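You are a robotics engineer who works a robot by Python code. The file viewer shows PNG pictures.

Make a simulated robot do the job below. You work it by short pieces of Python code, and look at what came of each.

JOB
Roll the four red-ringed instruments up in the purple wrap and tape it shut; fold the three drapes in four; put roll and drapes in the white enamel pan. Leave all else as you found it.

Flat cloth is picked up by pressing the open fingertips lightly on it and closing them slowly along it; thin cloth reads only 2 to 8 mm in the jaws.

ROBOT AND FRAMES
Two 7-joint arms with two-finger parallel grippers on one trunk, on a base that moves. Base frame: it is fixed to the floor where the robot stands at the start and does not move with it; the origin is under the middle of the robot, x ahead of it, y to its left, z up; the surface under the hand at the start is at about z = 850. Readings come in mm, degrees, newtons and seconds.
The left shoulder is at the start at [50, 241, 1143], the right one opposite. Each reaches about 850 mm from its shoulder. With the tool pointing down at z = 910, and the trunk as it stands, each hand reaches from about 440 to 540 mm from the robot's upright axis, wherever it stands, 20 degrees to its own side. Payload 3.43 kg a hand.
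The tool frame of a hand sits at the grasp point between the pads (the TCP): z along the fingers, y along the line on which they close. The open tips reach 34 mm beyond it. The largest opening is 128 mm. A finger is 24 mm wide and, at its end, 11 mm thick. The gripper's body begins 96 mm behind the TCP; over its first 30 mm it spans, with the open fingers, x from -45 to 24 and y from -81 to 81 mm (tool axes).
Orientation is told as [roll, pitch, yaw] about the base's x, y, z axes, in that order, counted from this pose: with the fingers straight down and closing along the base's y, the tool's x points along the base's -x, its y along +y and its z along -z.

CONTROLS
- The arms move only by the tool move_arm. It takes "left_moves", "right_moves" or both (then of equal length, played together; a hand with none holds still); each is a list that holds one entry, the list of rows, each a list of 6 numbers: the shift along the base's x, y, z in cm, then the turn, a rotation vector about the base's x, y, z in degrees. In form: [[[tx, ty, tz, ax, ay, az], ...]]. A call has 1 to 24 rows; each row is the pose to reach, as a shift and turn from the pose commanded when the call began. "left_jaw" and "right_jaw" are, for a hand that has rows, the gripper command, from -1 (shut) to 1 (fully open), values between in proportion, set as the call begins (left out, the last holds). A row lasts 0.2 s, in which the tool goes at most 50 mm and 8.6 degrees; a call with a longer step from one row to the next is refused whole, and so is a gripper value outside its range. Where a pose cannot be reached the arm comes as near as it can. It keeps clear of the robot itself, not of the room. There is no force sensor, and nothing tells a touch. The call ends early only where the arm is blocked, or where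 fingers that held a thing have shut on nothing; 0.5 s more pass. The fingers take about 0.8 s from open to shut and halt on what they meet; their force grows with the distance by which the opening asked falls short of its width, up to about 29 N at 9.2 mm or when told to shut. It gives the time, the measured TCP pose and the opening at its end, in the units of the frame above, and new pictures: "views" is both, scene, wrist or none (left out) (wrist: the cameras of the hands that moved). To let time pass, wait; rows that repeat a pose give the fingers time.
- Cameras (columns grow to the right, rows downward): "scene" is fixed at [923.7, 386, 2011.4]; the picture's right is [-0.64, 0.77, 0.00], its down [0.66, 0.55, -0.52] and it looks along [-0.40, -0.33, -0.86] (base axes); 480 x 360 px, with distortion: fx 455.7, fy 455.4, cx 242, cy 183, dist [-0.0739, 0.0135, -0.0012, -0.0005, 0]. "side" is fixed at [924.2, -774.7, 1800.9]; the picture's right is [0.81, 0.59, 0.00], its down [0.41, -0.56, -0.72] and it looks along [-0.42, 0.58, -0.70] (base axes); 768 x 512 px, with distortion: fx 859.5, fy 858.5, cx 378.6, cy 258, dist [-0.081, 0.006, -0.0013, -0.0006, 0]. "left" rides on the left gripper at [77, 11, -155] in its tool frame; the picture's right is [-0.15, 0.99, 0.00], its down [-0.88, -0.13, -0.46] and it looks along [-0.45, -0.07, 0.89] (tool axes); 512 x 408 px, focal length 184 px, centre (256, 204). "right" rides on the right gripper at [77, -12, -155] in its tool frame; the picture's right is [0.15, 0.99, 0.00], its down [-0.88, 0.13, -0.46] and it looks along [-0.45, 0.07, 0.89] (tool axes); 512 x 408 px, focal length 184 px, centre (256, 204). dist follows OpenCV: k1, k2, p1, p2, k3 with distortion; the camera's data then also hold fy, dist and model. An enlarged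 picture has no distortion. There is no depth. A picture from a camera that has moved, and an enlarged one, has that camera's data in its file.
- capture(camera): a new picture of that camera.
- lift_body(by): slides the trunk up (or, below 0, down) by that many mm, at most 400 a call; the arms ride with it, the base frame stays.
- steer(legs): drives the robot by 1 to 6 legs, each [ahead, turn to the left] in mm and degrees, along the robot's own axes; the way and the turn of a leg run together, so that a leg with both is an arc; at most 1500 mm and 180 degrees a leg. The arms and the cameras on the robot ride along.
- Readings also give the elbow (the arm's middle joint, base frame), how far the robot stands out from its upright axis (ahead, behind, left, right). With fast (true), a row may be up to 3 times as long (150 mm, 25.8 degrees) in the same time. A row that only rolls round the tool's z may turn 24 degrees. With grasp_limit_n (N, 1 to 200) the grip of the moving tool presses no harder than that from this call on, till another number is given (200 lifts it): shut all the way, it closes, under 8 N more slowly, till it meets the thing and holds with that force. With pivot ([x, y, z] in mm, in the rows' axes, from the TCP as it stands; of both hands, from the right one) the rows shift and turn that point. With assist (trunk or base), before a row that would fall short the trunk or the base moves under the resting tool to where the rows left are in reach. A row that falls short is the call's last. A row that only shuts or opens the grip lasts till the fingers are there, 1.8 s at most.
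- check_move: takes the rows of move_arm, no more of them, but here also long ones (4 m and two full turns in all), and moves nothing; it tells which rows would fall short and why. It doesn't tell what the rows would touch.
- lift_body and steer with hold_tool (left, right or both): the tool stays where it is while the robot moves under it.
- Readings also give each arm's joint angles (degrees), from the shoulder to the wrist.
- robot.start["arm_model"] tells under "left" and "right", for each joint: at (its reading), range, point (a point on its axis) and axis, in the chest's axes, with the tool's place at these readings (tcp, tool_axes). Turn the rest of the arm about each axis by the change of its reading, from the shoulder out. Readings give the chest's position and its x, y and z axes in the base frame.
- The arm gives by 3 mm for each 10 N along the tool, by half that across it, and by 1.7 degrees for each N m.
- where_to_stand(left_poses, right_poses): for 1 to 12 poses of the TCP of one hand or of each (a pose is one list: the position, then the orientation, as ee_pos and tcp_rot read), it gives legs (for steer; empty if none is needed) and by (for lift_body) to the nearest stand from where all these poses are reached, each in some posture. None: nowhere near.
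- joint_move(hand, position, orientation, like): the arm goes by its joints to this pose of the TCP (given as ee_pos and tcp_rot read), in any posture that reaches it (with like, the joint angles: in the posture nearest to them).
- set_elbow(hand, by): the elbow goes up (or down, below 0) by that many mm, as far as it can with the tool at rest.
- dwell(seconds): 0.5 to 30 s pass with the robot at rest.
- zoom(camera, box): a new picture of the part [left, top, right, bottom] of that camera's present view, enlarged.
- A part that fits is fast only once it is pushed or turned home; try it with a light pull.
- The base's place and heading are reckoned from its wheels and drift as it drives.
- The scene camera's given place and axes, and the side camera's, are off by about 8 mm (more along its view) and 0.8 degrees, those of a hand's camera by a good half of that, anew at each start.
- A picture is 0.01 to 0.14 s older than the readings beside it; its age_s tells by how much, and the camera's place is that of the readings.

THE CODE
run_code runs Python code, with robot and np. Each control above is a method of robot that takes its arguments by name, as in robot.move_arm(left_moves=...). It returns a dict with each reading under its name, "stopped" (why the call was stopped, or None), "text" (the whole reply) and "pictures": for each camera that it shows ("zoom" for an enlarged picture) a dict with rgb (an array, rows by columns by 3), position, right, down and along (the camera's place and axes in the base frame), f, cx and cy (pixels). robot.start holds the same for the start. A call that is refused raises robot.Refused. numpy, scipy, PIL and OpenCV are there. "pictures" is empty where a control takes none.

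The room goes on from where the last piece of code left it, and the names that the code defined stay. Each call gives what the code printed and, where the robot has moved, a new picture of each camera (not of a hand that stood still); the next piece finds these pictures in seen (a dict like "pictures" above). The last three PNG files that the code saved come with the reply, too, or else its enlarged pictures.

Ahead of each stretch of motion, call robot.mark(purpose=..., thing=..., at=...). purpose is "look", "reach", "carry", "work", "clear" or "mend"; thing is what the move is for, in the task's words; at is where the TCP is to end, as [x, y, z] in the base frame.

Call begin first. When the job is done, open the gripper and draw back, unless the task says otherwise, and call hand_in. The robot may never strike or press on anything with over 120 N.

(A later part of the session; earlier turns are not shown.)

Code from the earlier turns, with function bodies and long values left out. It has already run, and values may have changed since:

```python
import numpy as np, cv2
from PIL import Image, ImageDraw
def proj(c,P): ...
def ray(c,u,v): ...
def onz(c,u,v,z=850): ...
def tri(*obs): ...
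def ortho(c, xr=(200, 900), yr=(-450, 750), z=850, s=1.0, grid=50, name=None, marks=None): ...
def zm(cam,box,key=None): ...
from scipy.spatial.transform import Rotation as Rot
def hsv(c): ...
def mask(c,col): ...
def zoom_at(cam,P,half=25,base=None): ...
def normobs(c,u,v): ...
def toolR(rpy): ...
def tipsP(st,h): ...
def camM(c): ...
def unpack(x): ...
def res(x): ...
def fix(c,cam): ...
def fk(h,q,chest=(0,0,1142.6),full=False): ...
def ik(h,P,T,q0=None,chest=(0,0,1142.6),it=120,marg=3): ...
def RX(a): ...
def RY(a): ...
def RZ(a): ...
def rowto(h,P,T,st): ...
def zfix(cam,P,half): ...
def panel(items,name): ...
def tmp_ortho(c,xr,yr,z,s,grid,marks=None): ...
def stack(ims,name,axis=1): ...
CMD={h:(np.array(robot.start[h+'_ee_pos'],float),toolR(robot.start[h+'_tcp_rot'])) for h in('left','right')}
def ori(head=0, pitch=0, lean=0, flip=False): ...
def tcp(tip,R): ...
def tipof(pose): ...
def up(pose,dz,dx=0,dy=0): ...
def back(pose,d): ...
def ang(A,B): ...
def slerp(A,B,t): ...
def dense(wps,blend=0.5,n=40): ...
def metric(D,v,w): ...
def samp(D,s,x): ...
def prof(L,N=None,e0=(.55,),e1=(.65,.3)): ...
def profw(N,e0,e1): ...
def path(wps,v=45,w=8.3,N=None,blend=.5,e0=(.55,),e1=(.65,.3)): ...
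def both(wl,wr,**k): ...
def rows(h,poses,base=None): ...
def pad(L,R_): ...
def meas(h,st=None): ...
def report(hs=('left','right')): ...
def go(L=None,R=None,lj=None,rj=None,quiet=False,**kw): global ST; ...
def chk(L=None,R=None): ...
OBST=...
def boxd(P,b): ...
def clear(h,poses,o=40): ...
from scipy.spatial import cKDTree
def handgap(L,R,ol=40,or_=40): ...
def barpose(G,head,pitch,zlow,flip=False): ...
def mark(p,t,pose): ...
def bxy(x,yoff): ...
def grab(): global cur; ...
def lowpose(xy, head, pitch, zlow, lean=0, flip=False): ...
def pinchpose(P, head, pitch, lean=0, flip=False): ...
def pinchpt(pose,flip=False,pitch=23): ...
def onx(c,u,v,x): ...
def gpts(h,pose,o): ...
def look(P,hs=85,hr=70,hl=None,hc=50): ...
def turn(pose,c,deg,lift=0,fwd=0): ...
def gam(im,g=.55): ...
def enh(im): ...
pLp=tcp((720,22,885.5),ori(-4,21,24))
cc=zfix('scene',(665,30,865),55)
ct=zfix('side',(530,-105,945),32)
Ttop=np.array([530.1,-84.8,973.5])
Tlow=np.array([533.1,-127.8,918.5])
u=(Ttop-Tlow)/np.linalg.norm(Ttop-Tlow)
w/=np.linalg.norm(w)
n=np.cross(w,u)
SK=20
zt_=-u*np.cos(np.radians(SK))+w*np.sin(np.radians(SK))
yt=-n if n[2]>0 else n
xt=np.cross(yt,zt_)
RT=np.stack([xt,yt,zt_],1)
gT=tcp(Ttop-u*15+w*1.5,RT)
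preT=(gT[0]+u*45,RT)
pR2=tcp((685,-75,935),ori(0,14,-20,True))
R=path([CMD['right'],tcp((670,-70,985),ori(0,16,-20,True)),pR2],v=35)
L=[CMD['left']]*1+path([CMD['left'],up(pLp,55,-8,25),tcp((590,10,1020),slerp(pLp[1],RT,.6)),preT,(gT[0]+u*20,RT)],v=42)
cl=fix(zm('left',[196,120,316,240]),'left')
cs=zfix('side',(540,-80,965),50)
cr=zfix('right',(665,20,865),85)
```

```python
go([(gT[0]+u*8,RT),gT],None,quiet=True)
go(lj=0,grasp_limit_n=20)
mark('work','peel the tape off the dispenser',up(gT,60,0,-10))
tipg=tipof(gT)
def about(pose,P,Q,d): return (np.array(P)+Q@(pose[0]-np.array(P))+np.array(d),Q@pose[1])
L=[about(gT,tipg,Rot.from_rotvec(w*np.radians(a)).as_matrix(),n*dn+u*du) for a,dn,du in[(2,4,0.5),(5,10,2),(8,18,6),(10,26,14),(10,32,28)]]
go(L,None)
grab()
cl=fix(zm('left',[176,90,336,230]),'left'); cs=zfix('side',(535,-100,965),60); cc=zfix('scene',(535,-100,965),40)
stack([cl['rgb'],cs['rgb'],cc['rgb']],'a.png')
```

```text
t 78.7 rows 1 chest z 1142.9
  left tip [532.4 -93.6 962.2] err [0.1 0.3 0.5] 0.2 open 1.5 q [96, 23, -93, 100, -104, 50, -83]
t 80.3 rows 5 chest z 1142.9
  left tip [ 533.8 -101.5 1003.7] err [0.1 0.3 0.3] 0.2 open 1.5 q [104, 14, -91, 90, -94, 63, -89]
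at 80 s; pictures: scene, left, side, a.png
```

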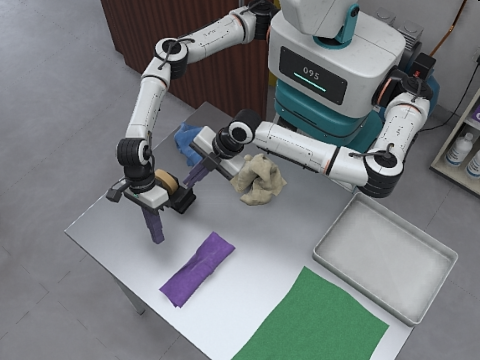

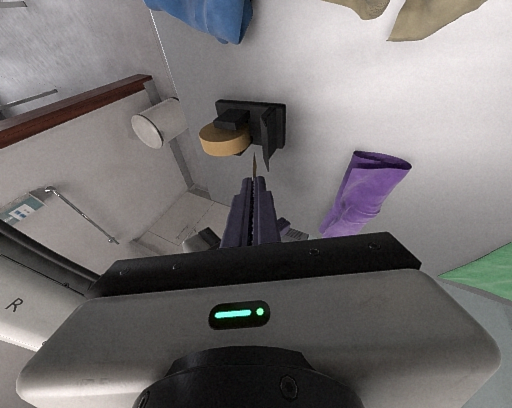

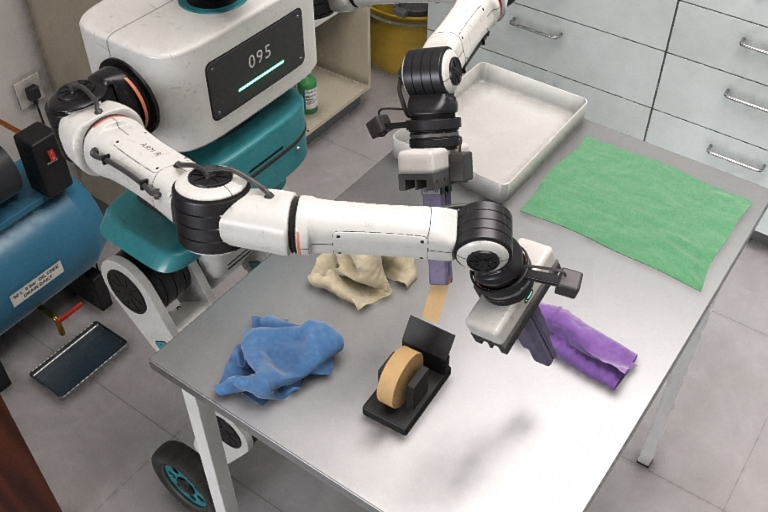

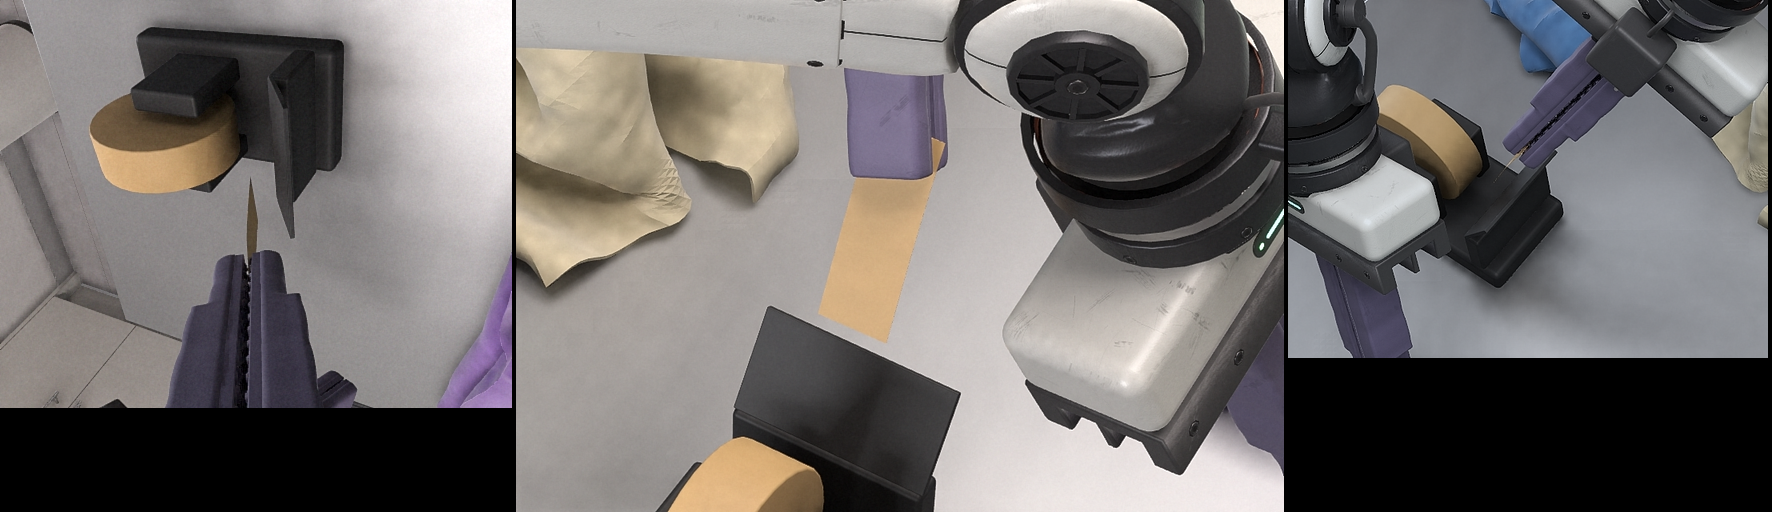

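```python
cs=zfix('side',(665,20,865),75); cr=zfix('right',(665,20,865),85); cl=zfix('left',(620,30,865),50); cc=zfix('scene',(665,30,865),55)
stack([gam(tmp_ortho(c,(540,790),(-40,110),z,2.6,20),.7) for c,z in((cc,852),(cs,852),(cr,852))],'pair.png')
print([c['position'].round(0) for c in(cc,cs,cr,cl)])
Image.fromarray(gam(cl['rgb'],.55)).resize((1024,816),Image.LANCZOS).save('a.png')
ct=zfix('side',(535,-115,980),35); print('tape end predicted',proj(ct,[tipof(CMD['left'])+CMD['left'][1]@RT.T@(-u*55-w*1.5)]).round(0)); Image.fromarray(ct['rgb']).save('b.png')
```

```text
[array([ 920.,  386., 2011.]), array([ 924., -776., 1800.]), array([ 717., -135., 1129.]), array([ 390.,  -30., 1139.])]
tape end predicted [[335. 395.]]
at 80 s; pictures: pair.png, a.png, b.png
```

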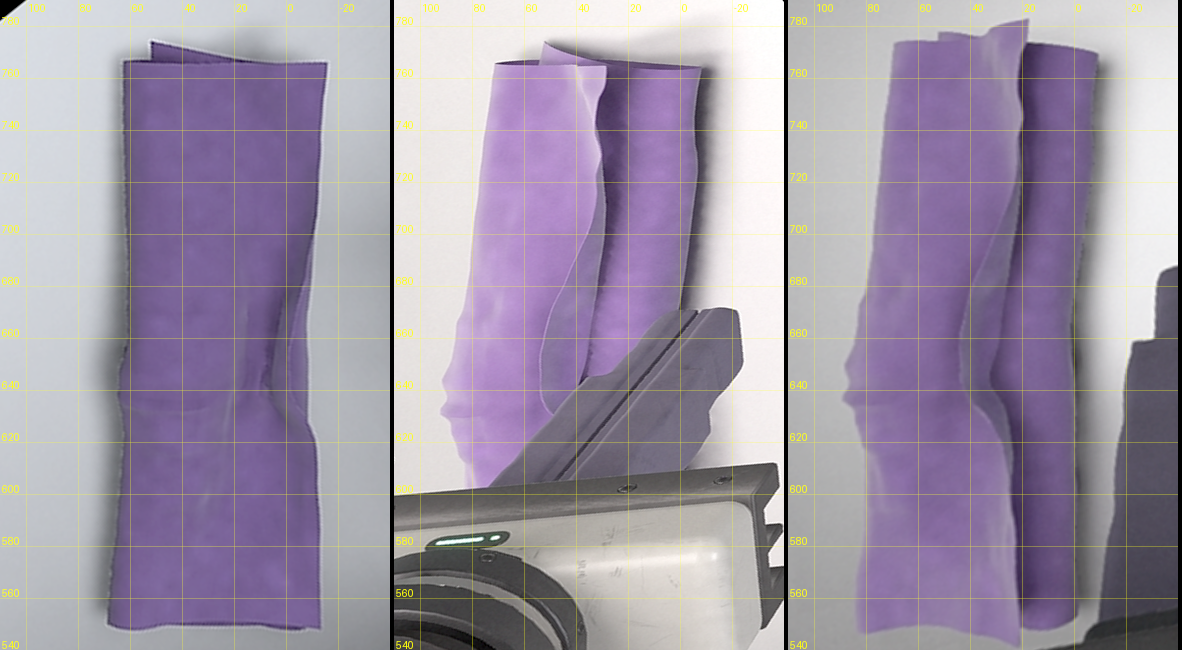

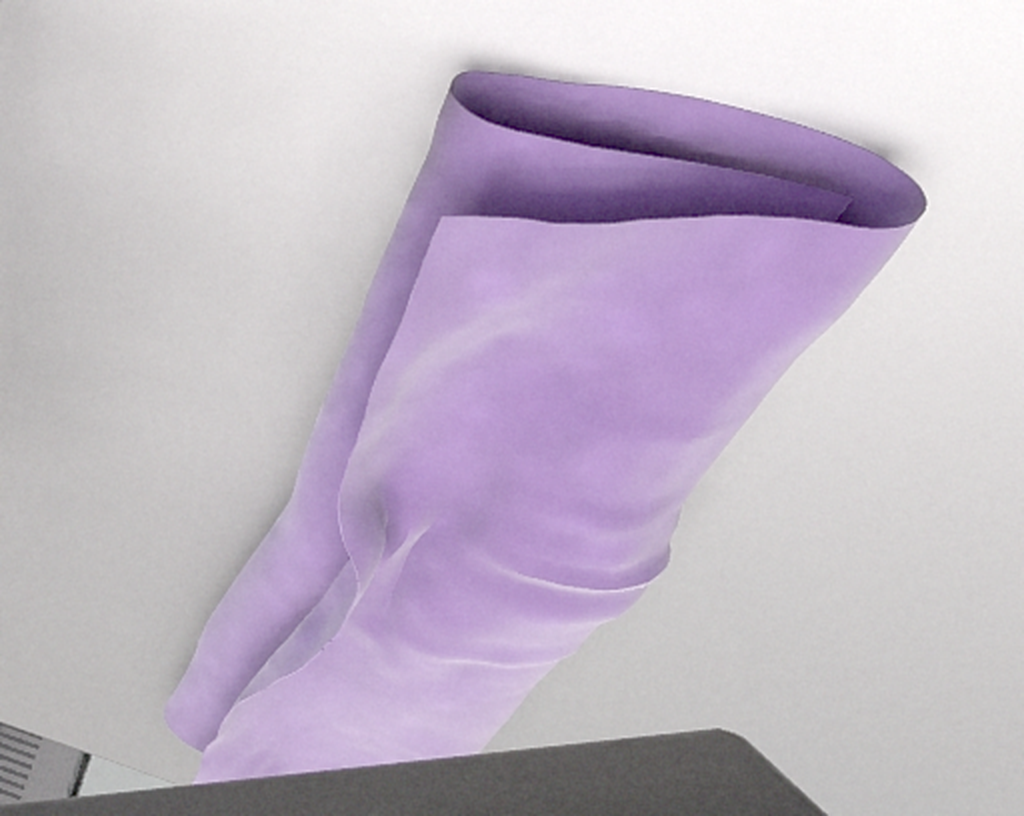

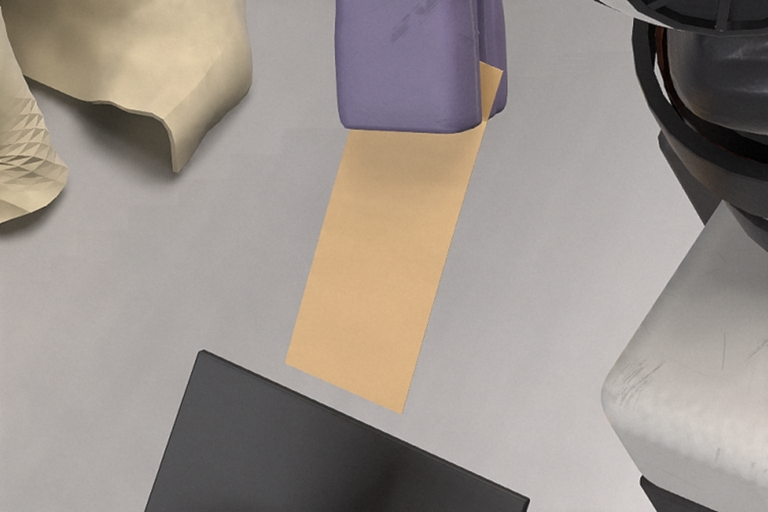

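```python
def tapepose(P,slope,head=-3):
    # P: point of the strip at the fingertips; the strip runs from there towards -y, down by slope
    Hh=RZ(head); u2=Hh@np.array([0,np.cos(np.radians(slope)),np.sin(np.radians(slope))]); w2=Hh@np.array([1.,0,0]); n2=np.cross(w2,u2)
    Q=np.stack([u2,w2,n2],1)@np.stack([u,w,n],1).T
    return about(gT,Ttop-u*15,Q,np.array(P)-(Ttop-u*15))
pT=tapepose((683,34,887),31); pTh=tapepose((683,48,922),31)
oR=ori(-3,12,-14,True)
h0=tcp((655,27,887),oR); h1=tcp((654,10,885),oR); h2=tcp((654,5.5,862),oR)
R=path([CMD['right'],tcp((662,-10,930),oR),tcp((656,32,915),oR),h0,h1,h2],v=24,e1=(.45,.25))
L=path([CMD['left'],(np.array([530,10,1040.]),slerp(CMD['left'][1],pT[1],.3)),up(pTh,50,-30,60),up(pTh,5,0,25)],N=len(R))
t=chk(L,R); handgap(L,R,2,0); clear('left',L+[pT],2); clear('right',R,0); handgap([pTh,pT],[h2],2,0); chk(L+[pT],R)
```

```text
chk 10 every row is in reach
handgap (np.float64(24.3), 5, 'fing', 'body')
left clear {'fing-table': (24.3, 10), 'fing-tape': (21.7, 0), 'body-table': (28.4, 10)}
right clear {'fing-table': (6.6, 9)}
handgap (np.float64(19.5), 1, 'fing', 'fing')
chk 11 every row is in reach
at 80 s; pictures: scene, side
```

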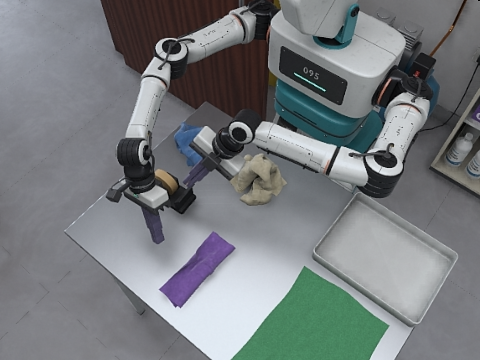

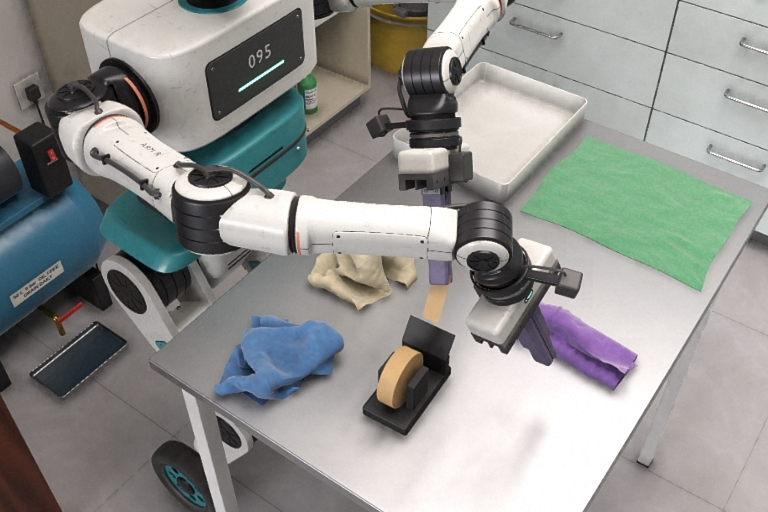

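```python
TP=np.array([Ttop-u*a+w*b for a in np.linspace(15,70,8) for b in(-11.5,0,11.5)]); TPt=(TP-gT[0])@gT[1]
def tapegap(L,R,o=0):
    L,R=pad(L,R); return min((round(cKDTree(np.vstack(list(gpts('right',b,o).values()))).query(TPt@a[1].T+a[0])[0].min(),1),i) for i,(a,b) in enumerate(zip(L,R)))
pTw=tapepose((683,100,930),33)
Rm=path([CMD['right'],tcp((662,-10,932),oR),tcp((656,33,918),oR),h0,h1,h2],v=24,e1=(.45,.25))
R=[CMD['right']]*3+Rm
L=path([CMD['left'],(np.array([520,40,1050.]),slerp(CMD['left'][1],pT[1],.3)),up(pTw,40,-60,70),pTw],N=len(R)-2)
t=chk(L,R); handgap(L,R,2,0); g=tapegap(L,R); print('tape gap',g); assert 'every row' in t and g[0]>20
mark('work','hold the hem of the wrap down for the tape',h2)
go(L,R)
grab()
cs=zfix('side',(665,20,865),75); cl=zfix('left',(670,20,865),70); cc=zfix('scene',(665,20,865),45); cr=zfix('right',(690,20,865),60)
stack([gam(c['rgb'],.7) for c in(cc,cr,cl)],'a.png'); Image.fromarray(cs['rgb']).save('b.png')
```

```text
chk 13 every row is in reach
handgap (np.float64(69.5), 9, 'fing', 'fing')
tape gap (np.float64(30.3), 9)
t 84.1 rows 13 chest z 1141.9
  left tip [685.1 100.  929.9] err [ 0.6  0.1 -0.1] 0.2 open 1.5 q [74, 32, -71, 52, -54, 58, -171]
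  right tip [654.5   4.9 866.5] err [ 0.4 -0.8  4.4] 0.5 open 0.0 q [94, 4, -105, 47, -75, 63, 46]
at 84 s; pictures: scene, right, left, side, a.png, b.png
```

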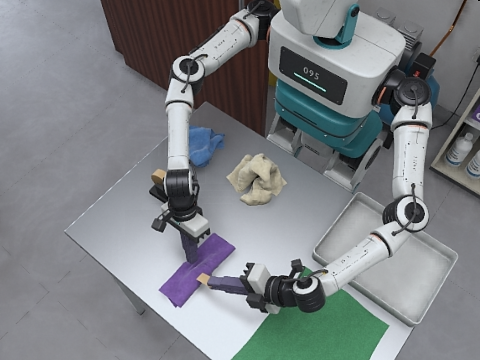

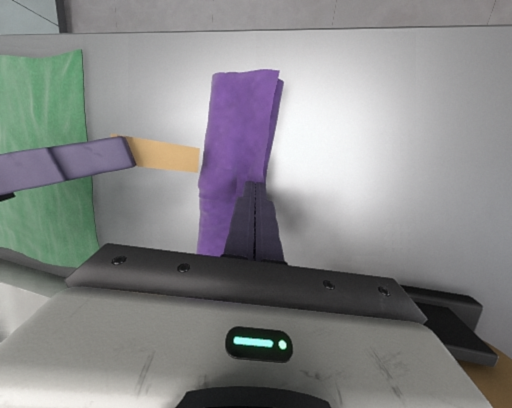

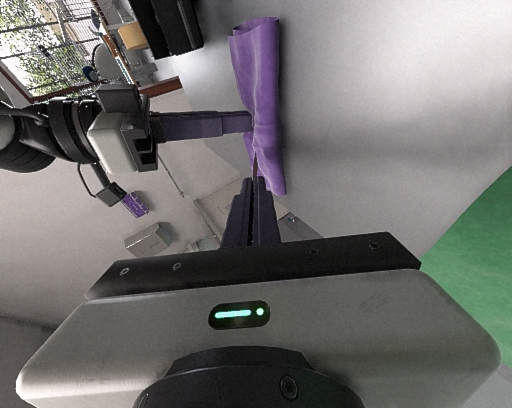

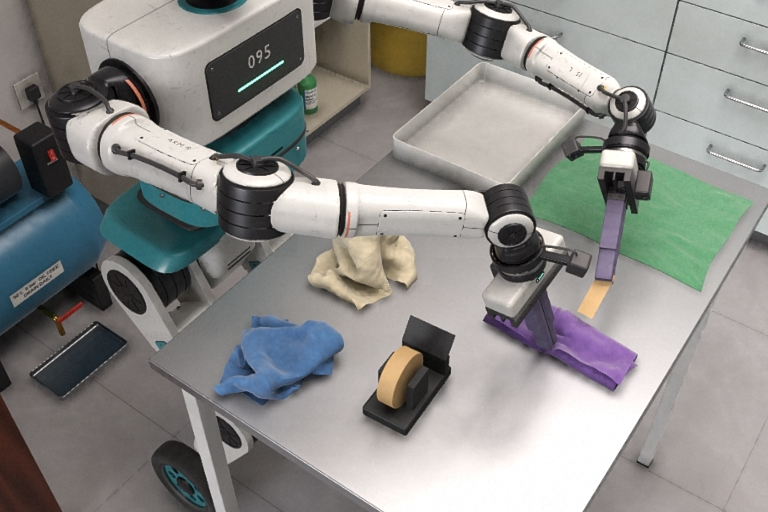

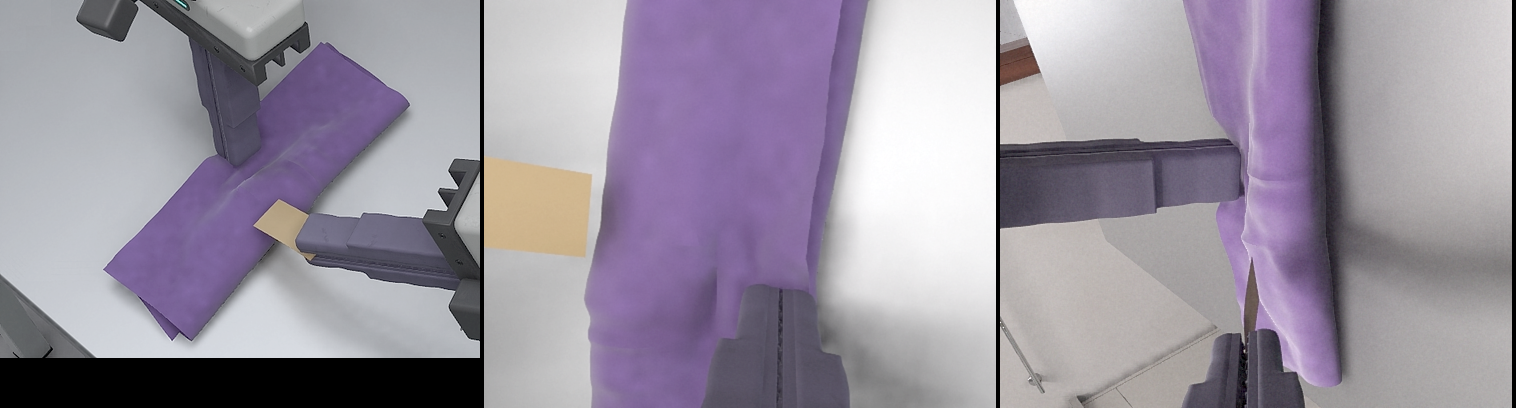

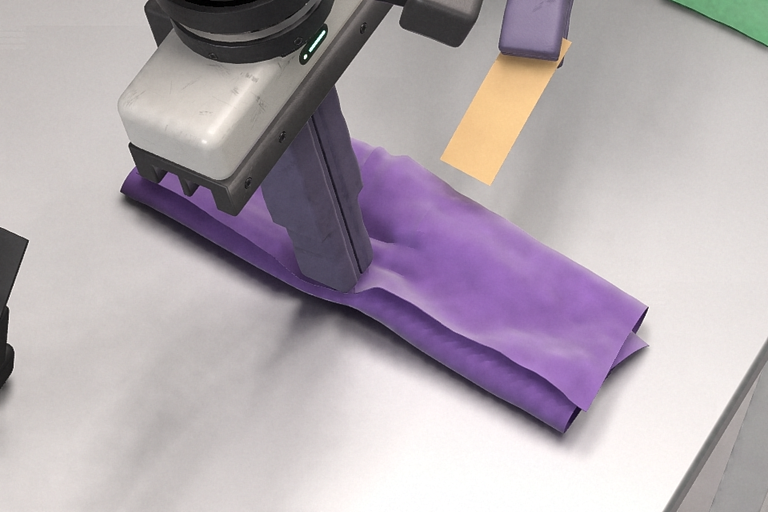

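```python
for (px,py,pz),sl in(((660,75,1000),8),((650,85,1000),12),((640,90,1005),8)):
    pH=tapepose((px,py,pz),sl)
    d=RZ(-3)@np.array([0,np.cos(np.radians(sl)),np.sin(np.radians(sl))])
    gR=tcp(np.array([px,py,pz])-d*41+np.array([1.5,0,0]),ori(-3,20,-82,True))
    preR=(gR[0]-d*35,gR[1])
    L=path([CMD['left'],up(pTw,40,-10,15),pH],v=30)
    R=path([CMD['right'],up(h2,45,0,-8),tcp((px-5,-40,985),ori(-3,18,-60,True)),preR],v=40)
    t=chk(L,R+[gR]); clear('right',R+[gR],28); clear('left',L,2); handgap(L,R+[gR],2,28); print(tapegap(L,R,28),len(L),len(R))
```

```text
chk 12 every row is in reach
right clear {'fing-table': (24.0, 0), 'body-disp': (0.0, 9), 'body-tape': (15.9, 11), 'wrist-disp': (17.8, 10), 'wrist-tape': (21.9, 11)}
left clear {}
handgap (np.float64(28.1), 11, 'fing', 'fing')
(np.float64(18.1), 10) 6 11
chk 12 every row is in reach
right clear {'fing-table': (24.0, 0), 'fing-disp': (26.1, 10), 'body-disp': (0.0, 8), 'body-tape': (2.8, 10), 'wrist-disp': (12.6, 10), 'wrist-tape': (12.2, 11)}
left clear {}
handgap (np.float64(26.4), 11, 'fing', 'fing')
(np.float64(17.1), 10) 6 11
chk 12 every row is in reach
right clear {'fing-table': (24.0, 0), 'body-disp': (0.0, 8), 'body-tape': (0.2, 11), 'wrist-disp': (22.8, 10), 'wrist-tape': (12.2, 11)}
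left clear {}
handgap (np.float64(28.1), 11, 'fing', 'fing')
(np.float64(18.1), 10) 6 11
at 84 s; pictures: scene, side
```

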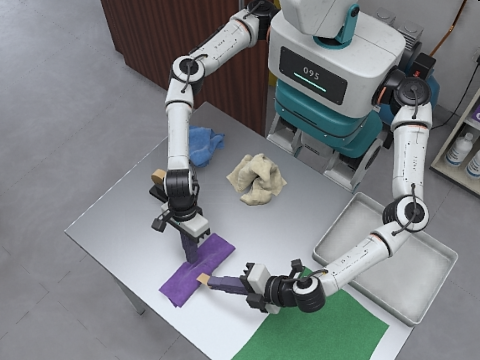

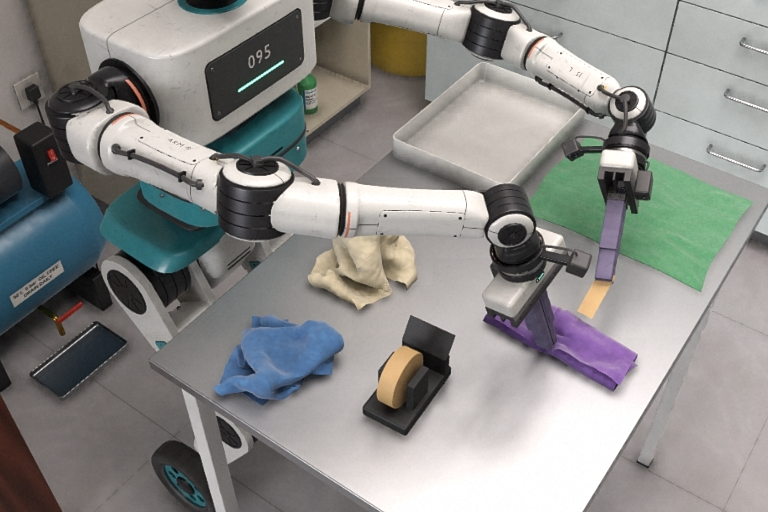

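```python
OBST.pop('tape',None)
PR=15
for (px,py,pz),sl in(((678,85,1005),10),((670,100,1010),12)):
    pH=tapepose((px,py,pz),sl)
    d=RZ(-3)@np.array([0,np.cos(np.radians(sl)),np.sin(np.radians(sl))])
    gR=tcp(np.array([px,py,pz])-d*41+np.array([1.0,0,0]),ori(-3,PR,-82,True))
    preR=(gR[0]-d*35,gR[1])
    L=path([CMD['left'],up(pTw,40,-5,15),pH],v=30)
    R=path([CMD['right'],up(h2,50,3,-8),tcp((px,-25,990),ori(-3,PR,-55,True)),preR],v=40)
    pLay=tcp((681,-22,880),ori(-3,PR,-63,True))
    t=chk(L,R+[gR,pLay]); clear('right',R+[gR,pLay],28); clear('left',L,2); handgap(L,R+[gR],2,28); print(tapegap(L,R,28),len(L),len(R))
```

```text
chk 13 every row is in reach
right clear {'fing-table': (6.0, 12), 'body-table': (14.3, 12), 'body-disp': (8.8, 12), 'wrist-disp': (0.3, 12)}
left clear {}
handgap (np.float64(28.3), 11, 'fing', 'fing')
(np.float64(18.4), 10) 6 11
chk 13 every row is in reach
right clear {'fing-table': (6.0, 12), 'body-table': (14.3, 12), 'body-disp': (8.8, 12), 'wrist-disp': (0.3, 12)}
left clear {}
handgap (np.float64(27.4), 11, 'fing', 'fing')
(np.float64(17.9), 10) 6 11
at 84 s; pictures: scene, side
```

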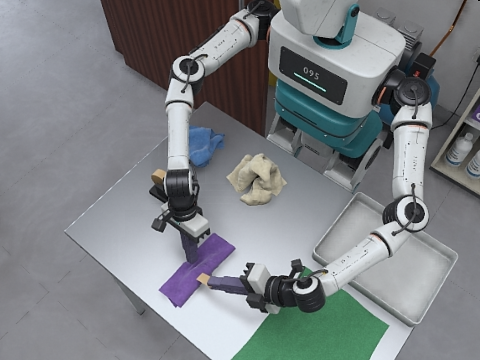

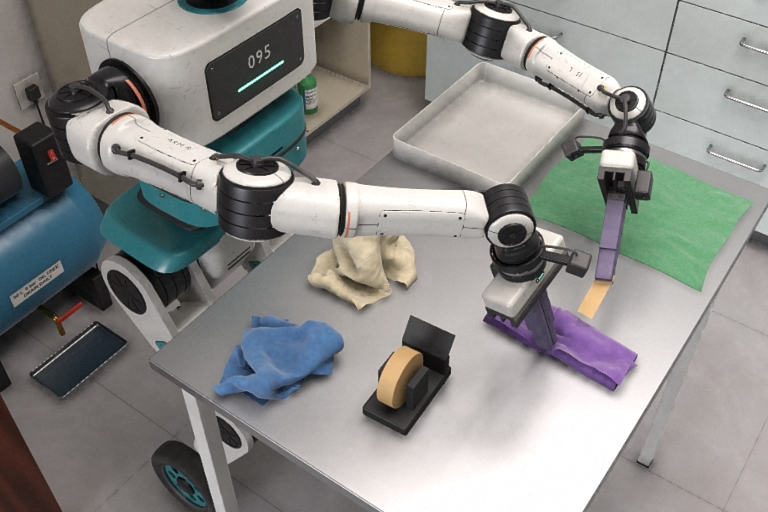

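```python
(px,py,pz),sl=(675,90,1005),10
pH=tapepose((px,py,pz),sl)
d=RZ(-3)@np.array([0,np.cos(np.radians(sl)),np.sin(np.radians(sl))])
gR=tcp(np.array([px,py,pz])-d*41+np.array([1.0,0,0]),ori(-3,PR,-82,True))
preR=(gR[0]-d*22,gR[1])
L=path([CMD['left'],up(pTw,40,-5,15),pH],v=30)
mark('reach','other end of the tape',gR)
go(None,[up(h2,12),up(h2,32,0,-3)],quiet=True)
R=path([CMD['right'],up(h2,60,3,-10),tcp((px,-20,990),ori(-3,PR,-55,True)),(gR[0]-d*45,gR[1]),preR],v=40,e0=(.8,))
t=chk(L,R); assert 'every row' in t; print(tapegap(L,R[:-1],28))
go(L,R,rj=26)
grab()
cr=fix(zm('right',[196,110,316,240]),'right'); cs=zfix('side',(675,50,1000),45); cc=zfix('scene',(675,50,1000),35)
stack([cr['rgb'],cs['rgb'],cc['rgb']],'a.png')
```

```text
chk 11 every row is in reach
(np.float64(17.2), 9)
t 88.1 rows 11 chest z 1142.3
  left tip [ 677.1   89.5 1004.7] err [ 0.7 -0.5 -0.1] 0.2 open 1.5 q [64, 31, -49, 52, -48, 63, -172]
  right tip [672.5  27.7 994. ] err [-0.4 -0.3  0.1] 0.3 open 25.9 q [66, 25, -65, 59, -38, 43, 8]
at 88 s; pictures: scene, right, left, side, a.png
```

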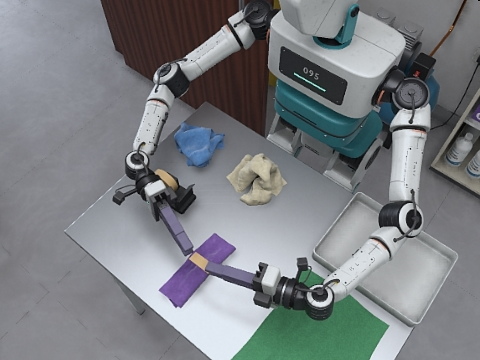

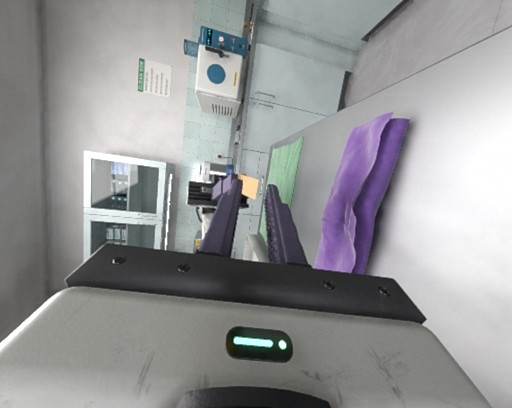

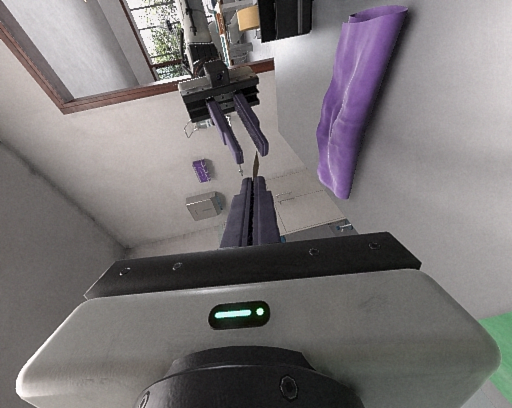

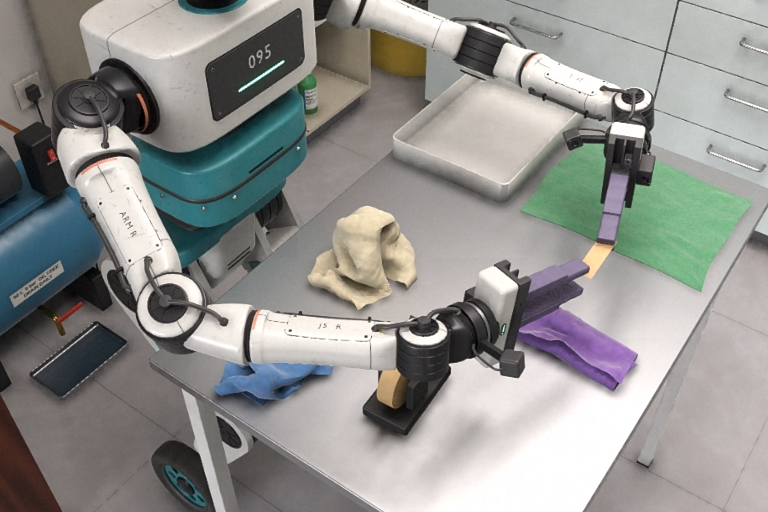

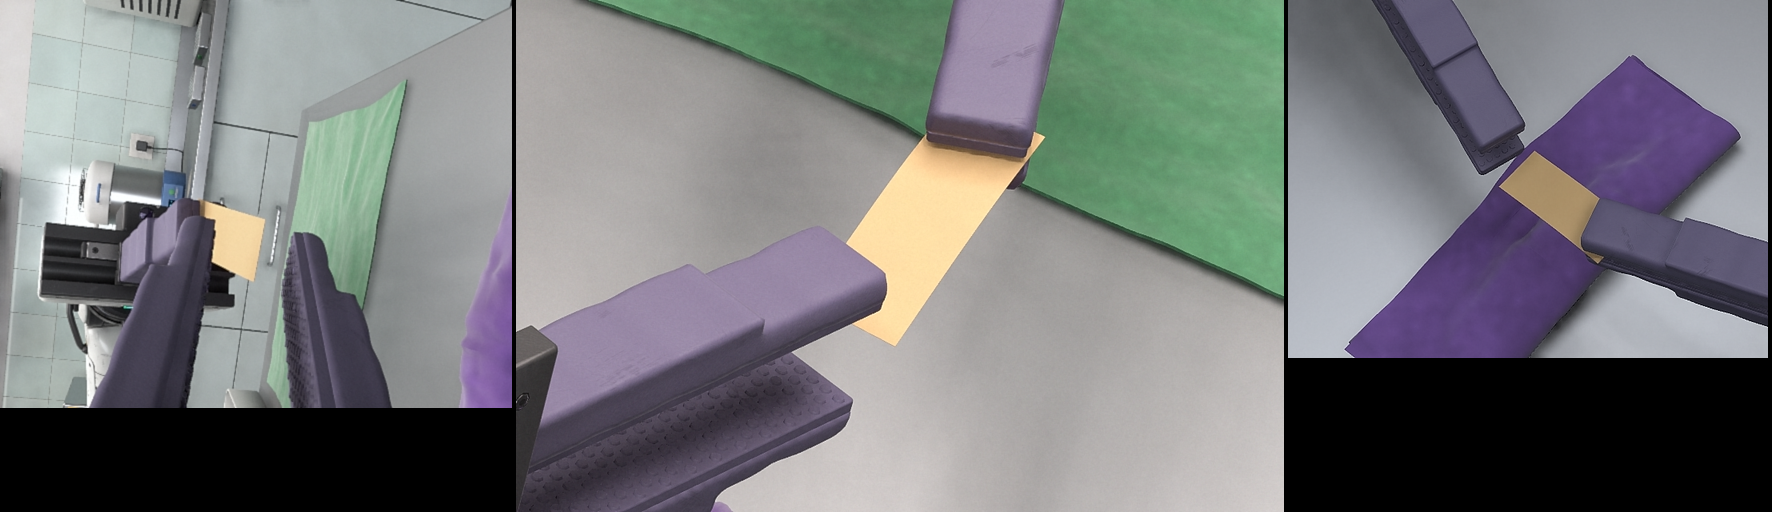

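```python
Pf,e1=tri((cs,379,345),(cc,211,187),(cr,265,219)); Pn,e2=tri((cc,246,151),(cr,255,282)); print(Pf,e1,Pn,e2)
E=(Pf+Pn)/2
gR=tcp(E+d*14+np.array([0.5,0,0]),gR[1]); print(tipof(gR))
assert np.linalg.norm(tipof(gR)-np.array([674,49.6,998]))<7
go(None,[((CMD['right'][0]+gR[0])/2,gR[1]),gR],quiet=True)
go(rj=0,grasp_limit_n=20)
mark('clear','tape passed to the right hand',back(pH,30))
go(lj=22)
grab()
cl=fix(zm('left',[196,110,316,240]),'left'); cs=zfix('side',(675,65,1000),45); cc=zfix('scene',(675,65,1000),35)
stack([cl['rgb'],cs['rgb'],cc['rgb']],'a.png')
```

```text
[684.7  35.2 988.4] [1.1 0.6 1.4] [661.5  36.7 988.9] [0.9 0.9]
[674.32157198  49.71841351 991.08107449]
t 90.4 rows 1 chest z 1142.3
  right tip [674.   49.9 991.1] err [-0.4  0.2  0.1] 0.3 open 1.5 q [67, 22, -66, 58, -38, 42, 8]
t 91.2 rows 1 chest z 1142.3
  left tip [ 676.7   90.1 1004.6] err [ 0.3  0.1 -0.2] 0.2 open 21.5 q [64, 31, -49, 52, -48, 63, -172]
at 91 s; pictures: scene, right, left, side, a.png
```

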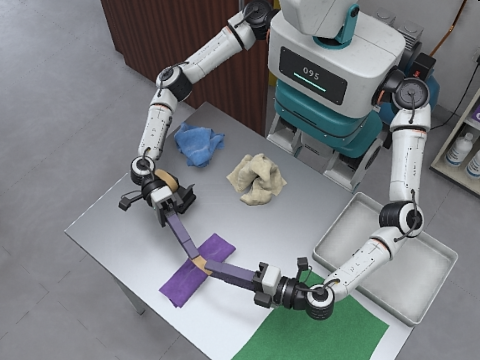

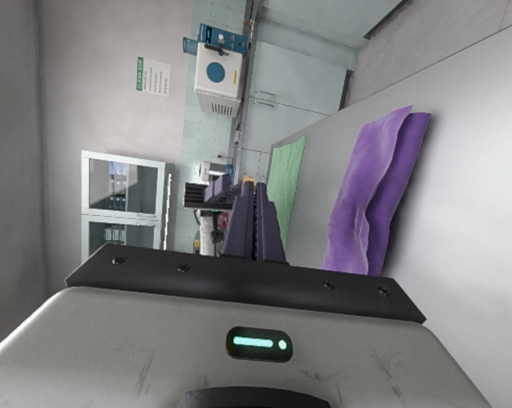

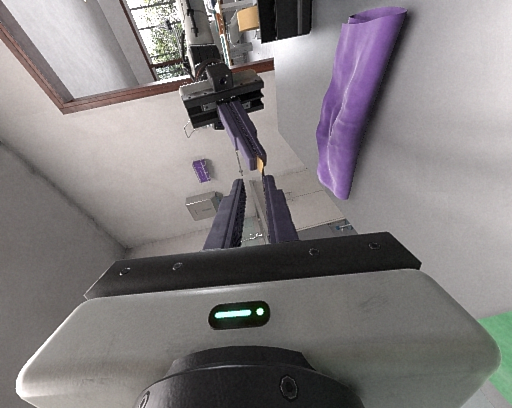

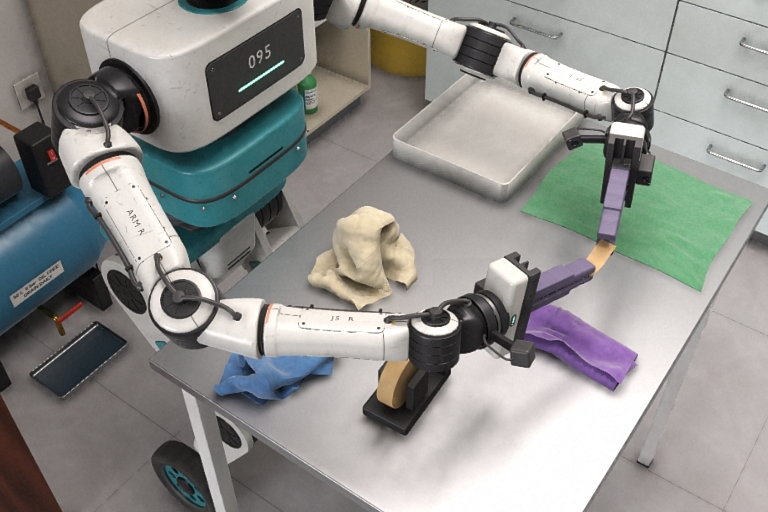

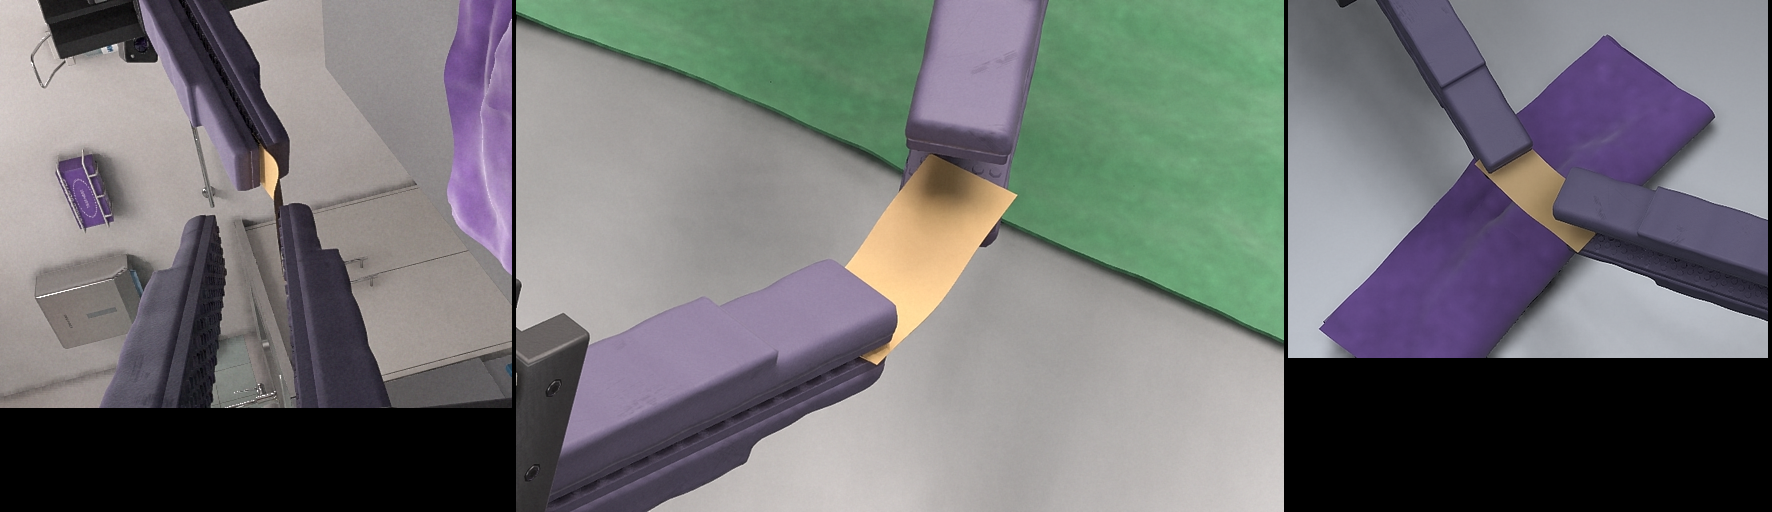

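```python
pLs=tcp((680,110,975),ori(-3,20,45))
L=path([CMD['left'],up(back(CMD['left'],32),-8),pLs],v=30)
t=chk(L,None); assert 'every row' in t; handgap(L,[CMD['right']],22,2)
go(L,None)
grab()
cs=zfix('side',(675,50,940),95); cc=zfix('scene',(665,30,865),55); cr=zfix('right',(675,15,870),85); cl=zfix('left',(675,15,870),70)
stack([gam(tmp_ortho(c,(600,760),(-40,110),z,2.6,20),.7) for c,z in((cc,852),(zfix('side',(665,20,865),75),852),(cl,852))],'pair.png')
print([c['position'].round(0) for c in(cc,cs,cr,cl)])
stack([cs['rgb'],cr['rgb'],zfix('left',(675,75,985),40)['rgb']],'a.png')
```

```text
chk 7 every row is in reach
handgap (np.float64(39.1), 6, 'fing', 'fing')
t 93.1 rows 7 chest z 1142.3
  left tip [680.1 110.6 974.7] err [ 0.2  0.6 -0.3] 0.2 open 21.5 q [80, 33, -67, 59, -73, 66, -156]
[array([ 920.,  386., 2011.]), array([ 924., -776., 1800.]), array([ 691., -152., 1030.]), array([ 548.,  238., 1077.])]
at 93 s; pictures: scene, left, side, _t.png, pair.png, a.png
```

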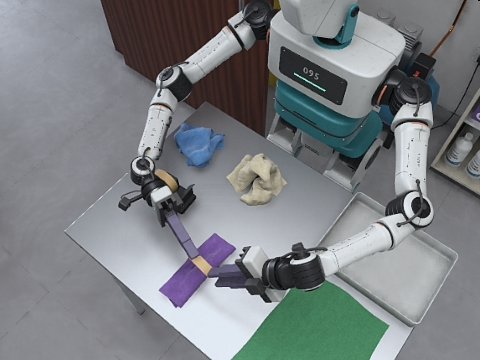

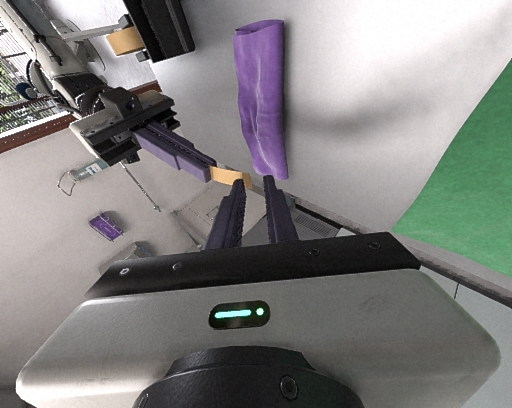

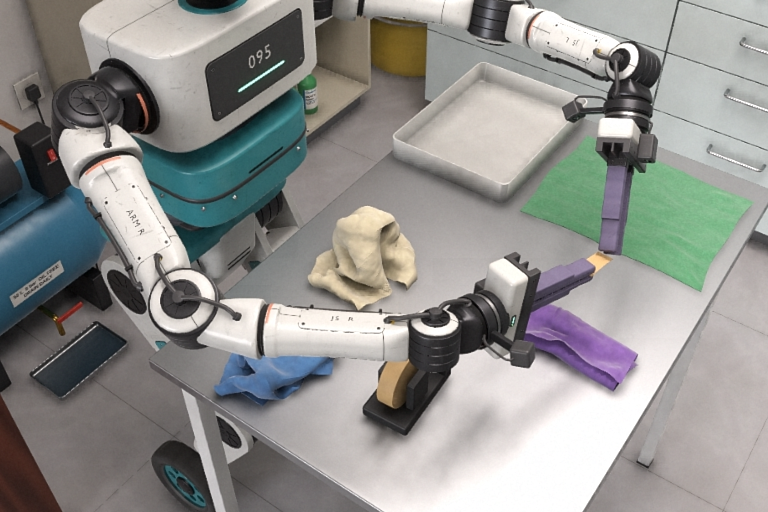

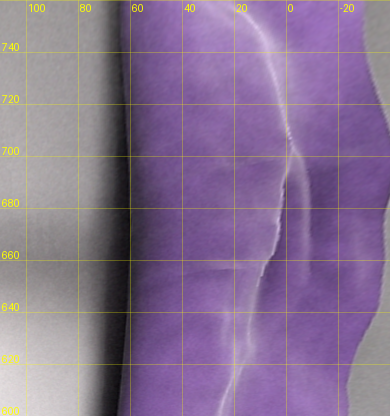

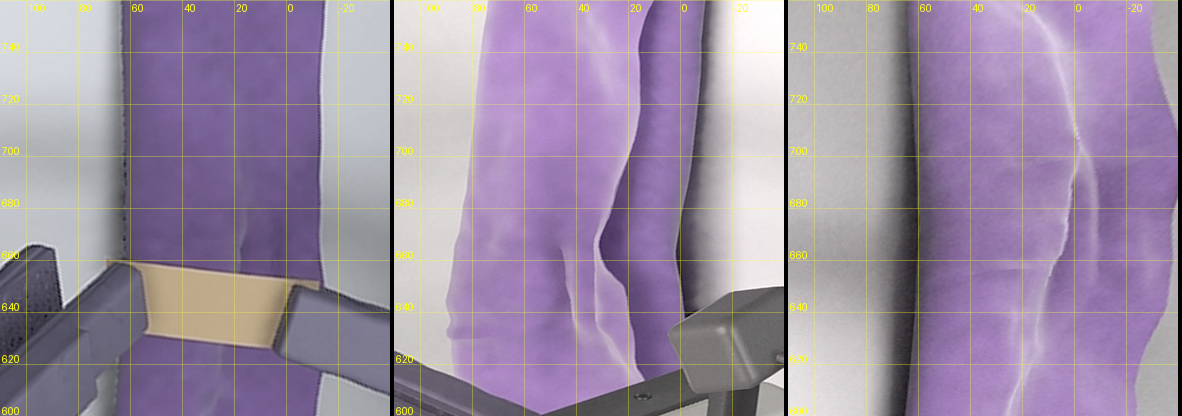

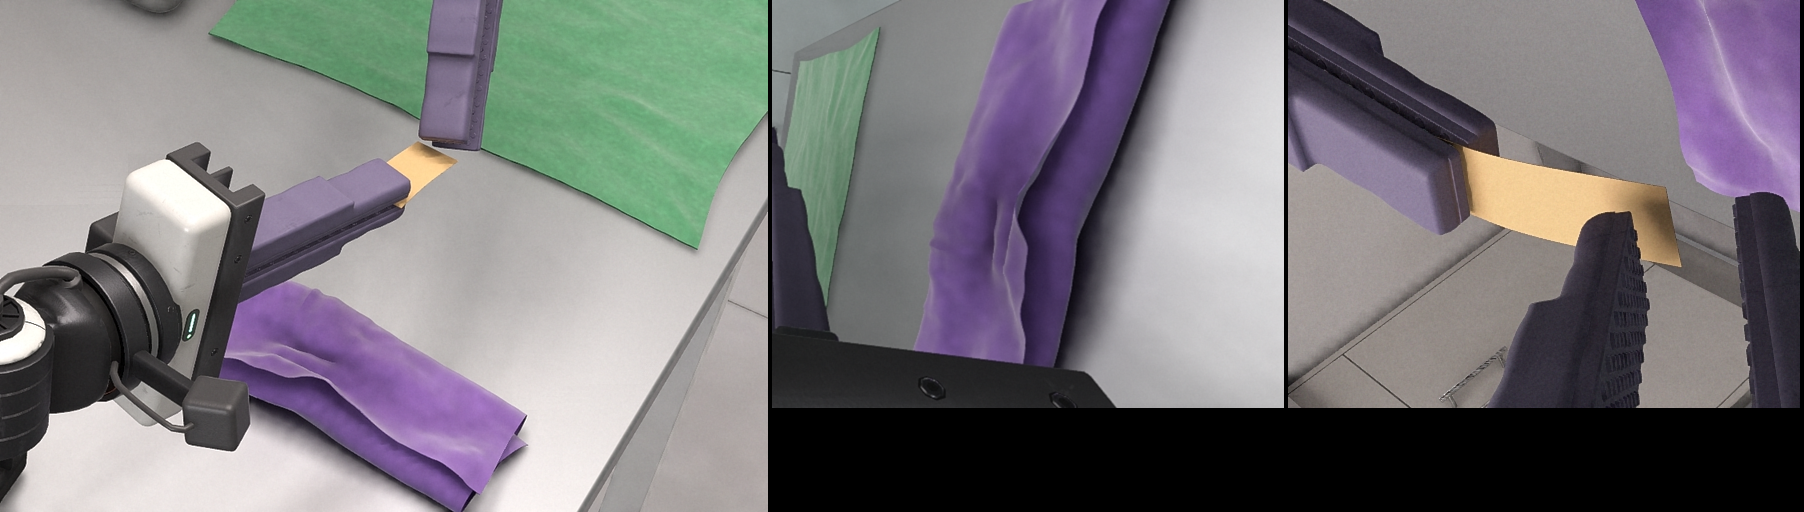

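```python
oL=ori(-3,PR,-60,True)
pLay=tcp((676,-18.5,891),oL)
R=path([CMD['right'],tcp((675,12,972),ori(-3,PR,-74,True)),tcp((676,-6,922),oL),pLay],v=28,e1=(.55,.3))
t=chk(None,R); clear('right',R,2); assert 'every row' in t
mark('carry','tape onto the seam of the roll',pLay)
go(None,R)
grab()
cs=zfix('side',(675,10,875),50); cc=zfix('scene',(670,15,870),35); cl=zfix('left',(675,10,875),40); cr=zfix('right',(680,20,870),50)
stack([gam(c['rgb'],.75) for c in(cc,cl,cr)],'a.png'); Image.fromarray(cs['rgb']).save('b.png')
```

```text
chk 6 every row is in reach
right clear {'fing-table': (28.8, 5), 'body-disp': (5.0, 5), 'wrist-disp': (12.1, 5)}
t 94.6 rows 6 chest z 1142.3
  right tip [675.9 -18.1 890.6] err [-0.1  0.4 -0.4] 0.1 open 1.5 q [72, 27, -79, 56, -50, 45, 13]
at 95 s; pictures: scene, right, side, a.png, b.png
```

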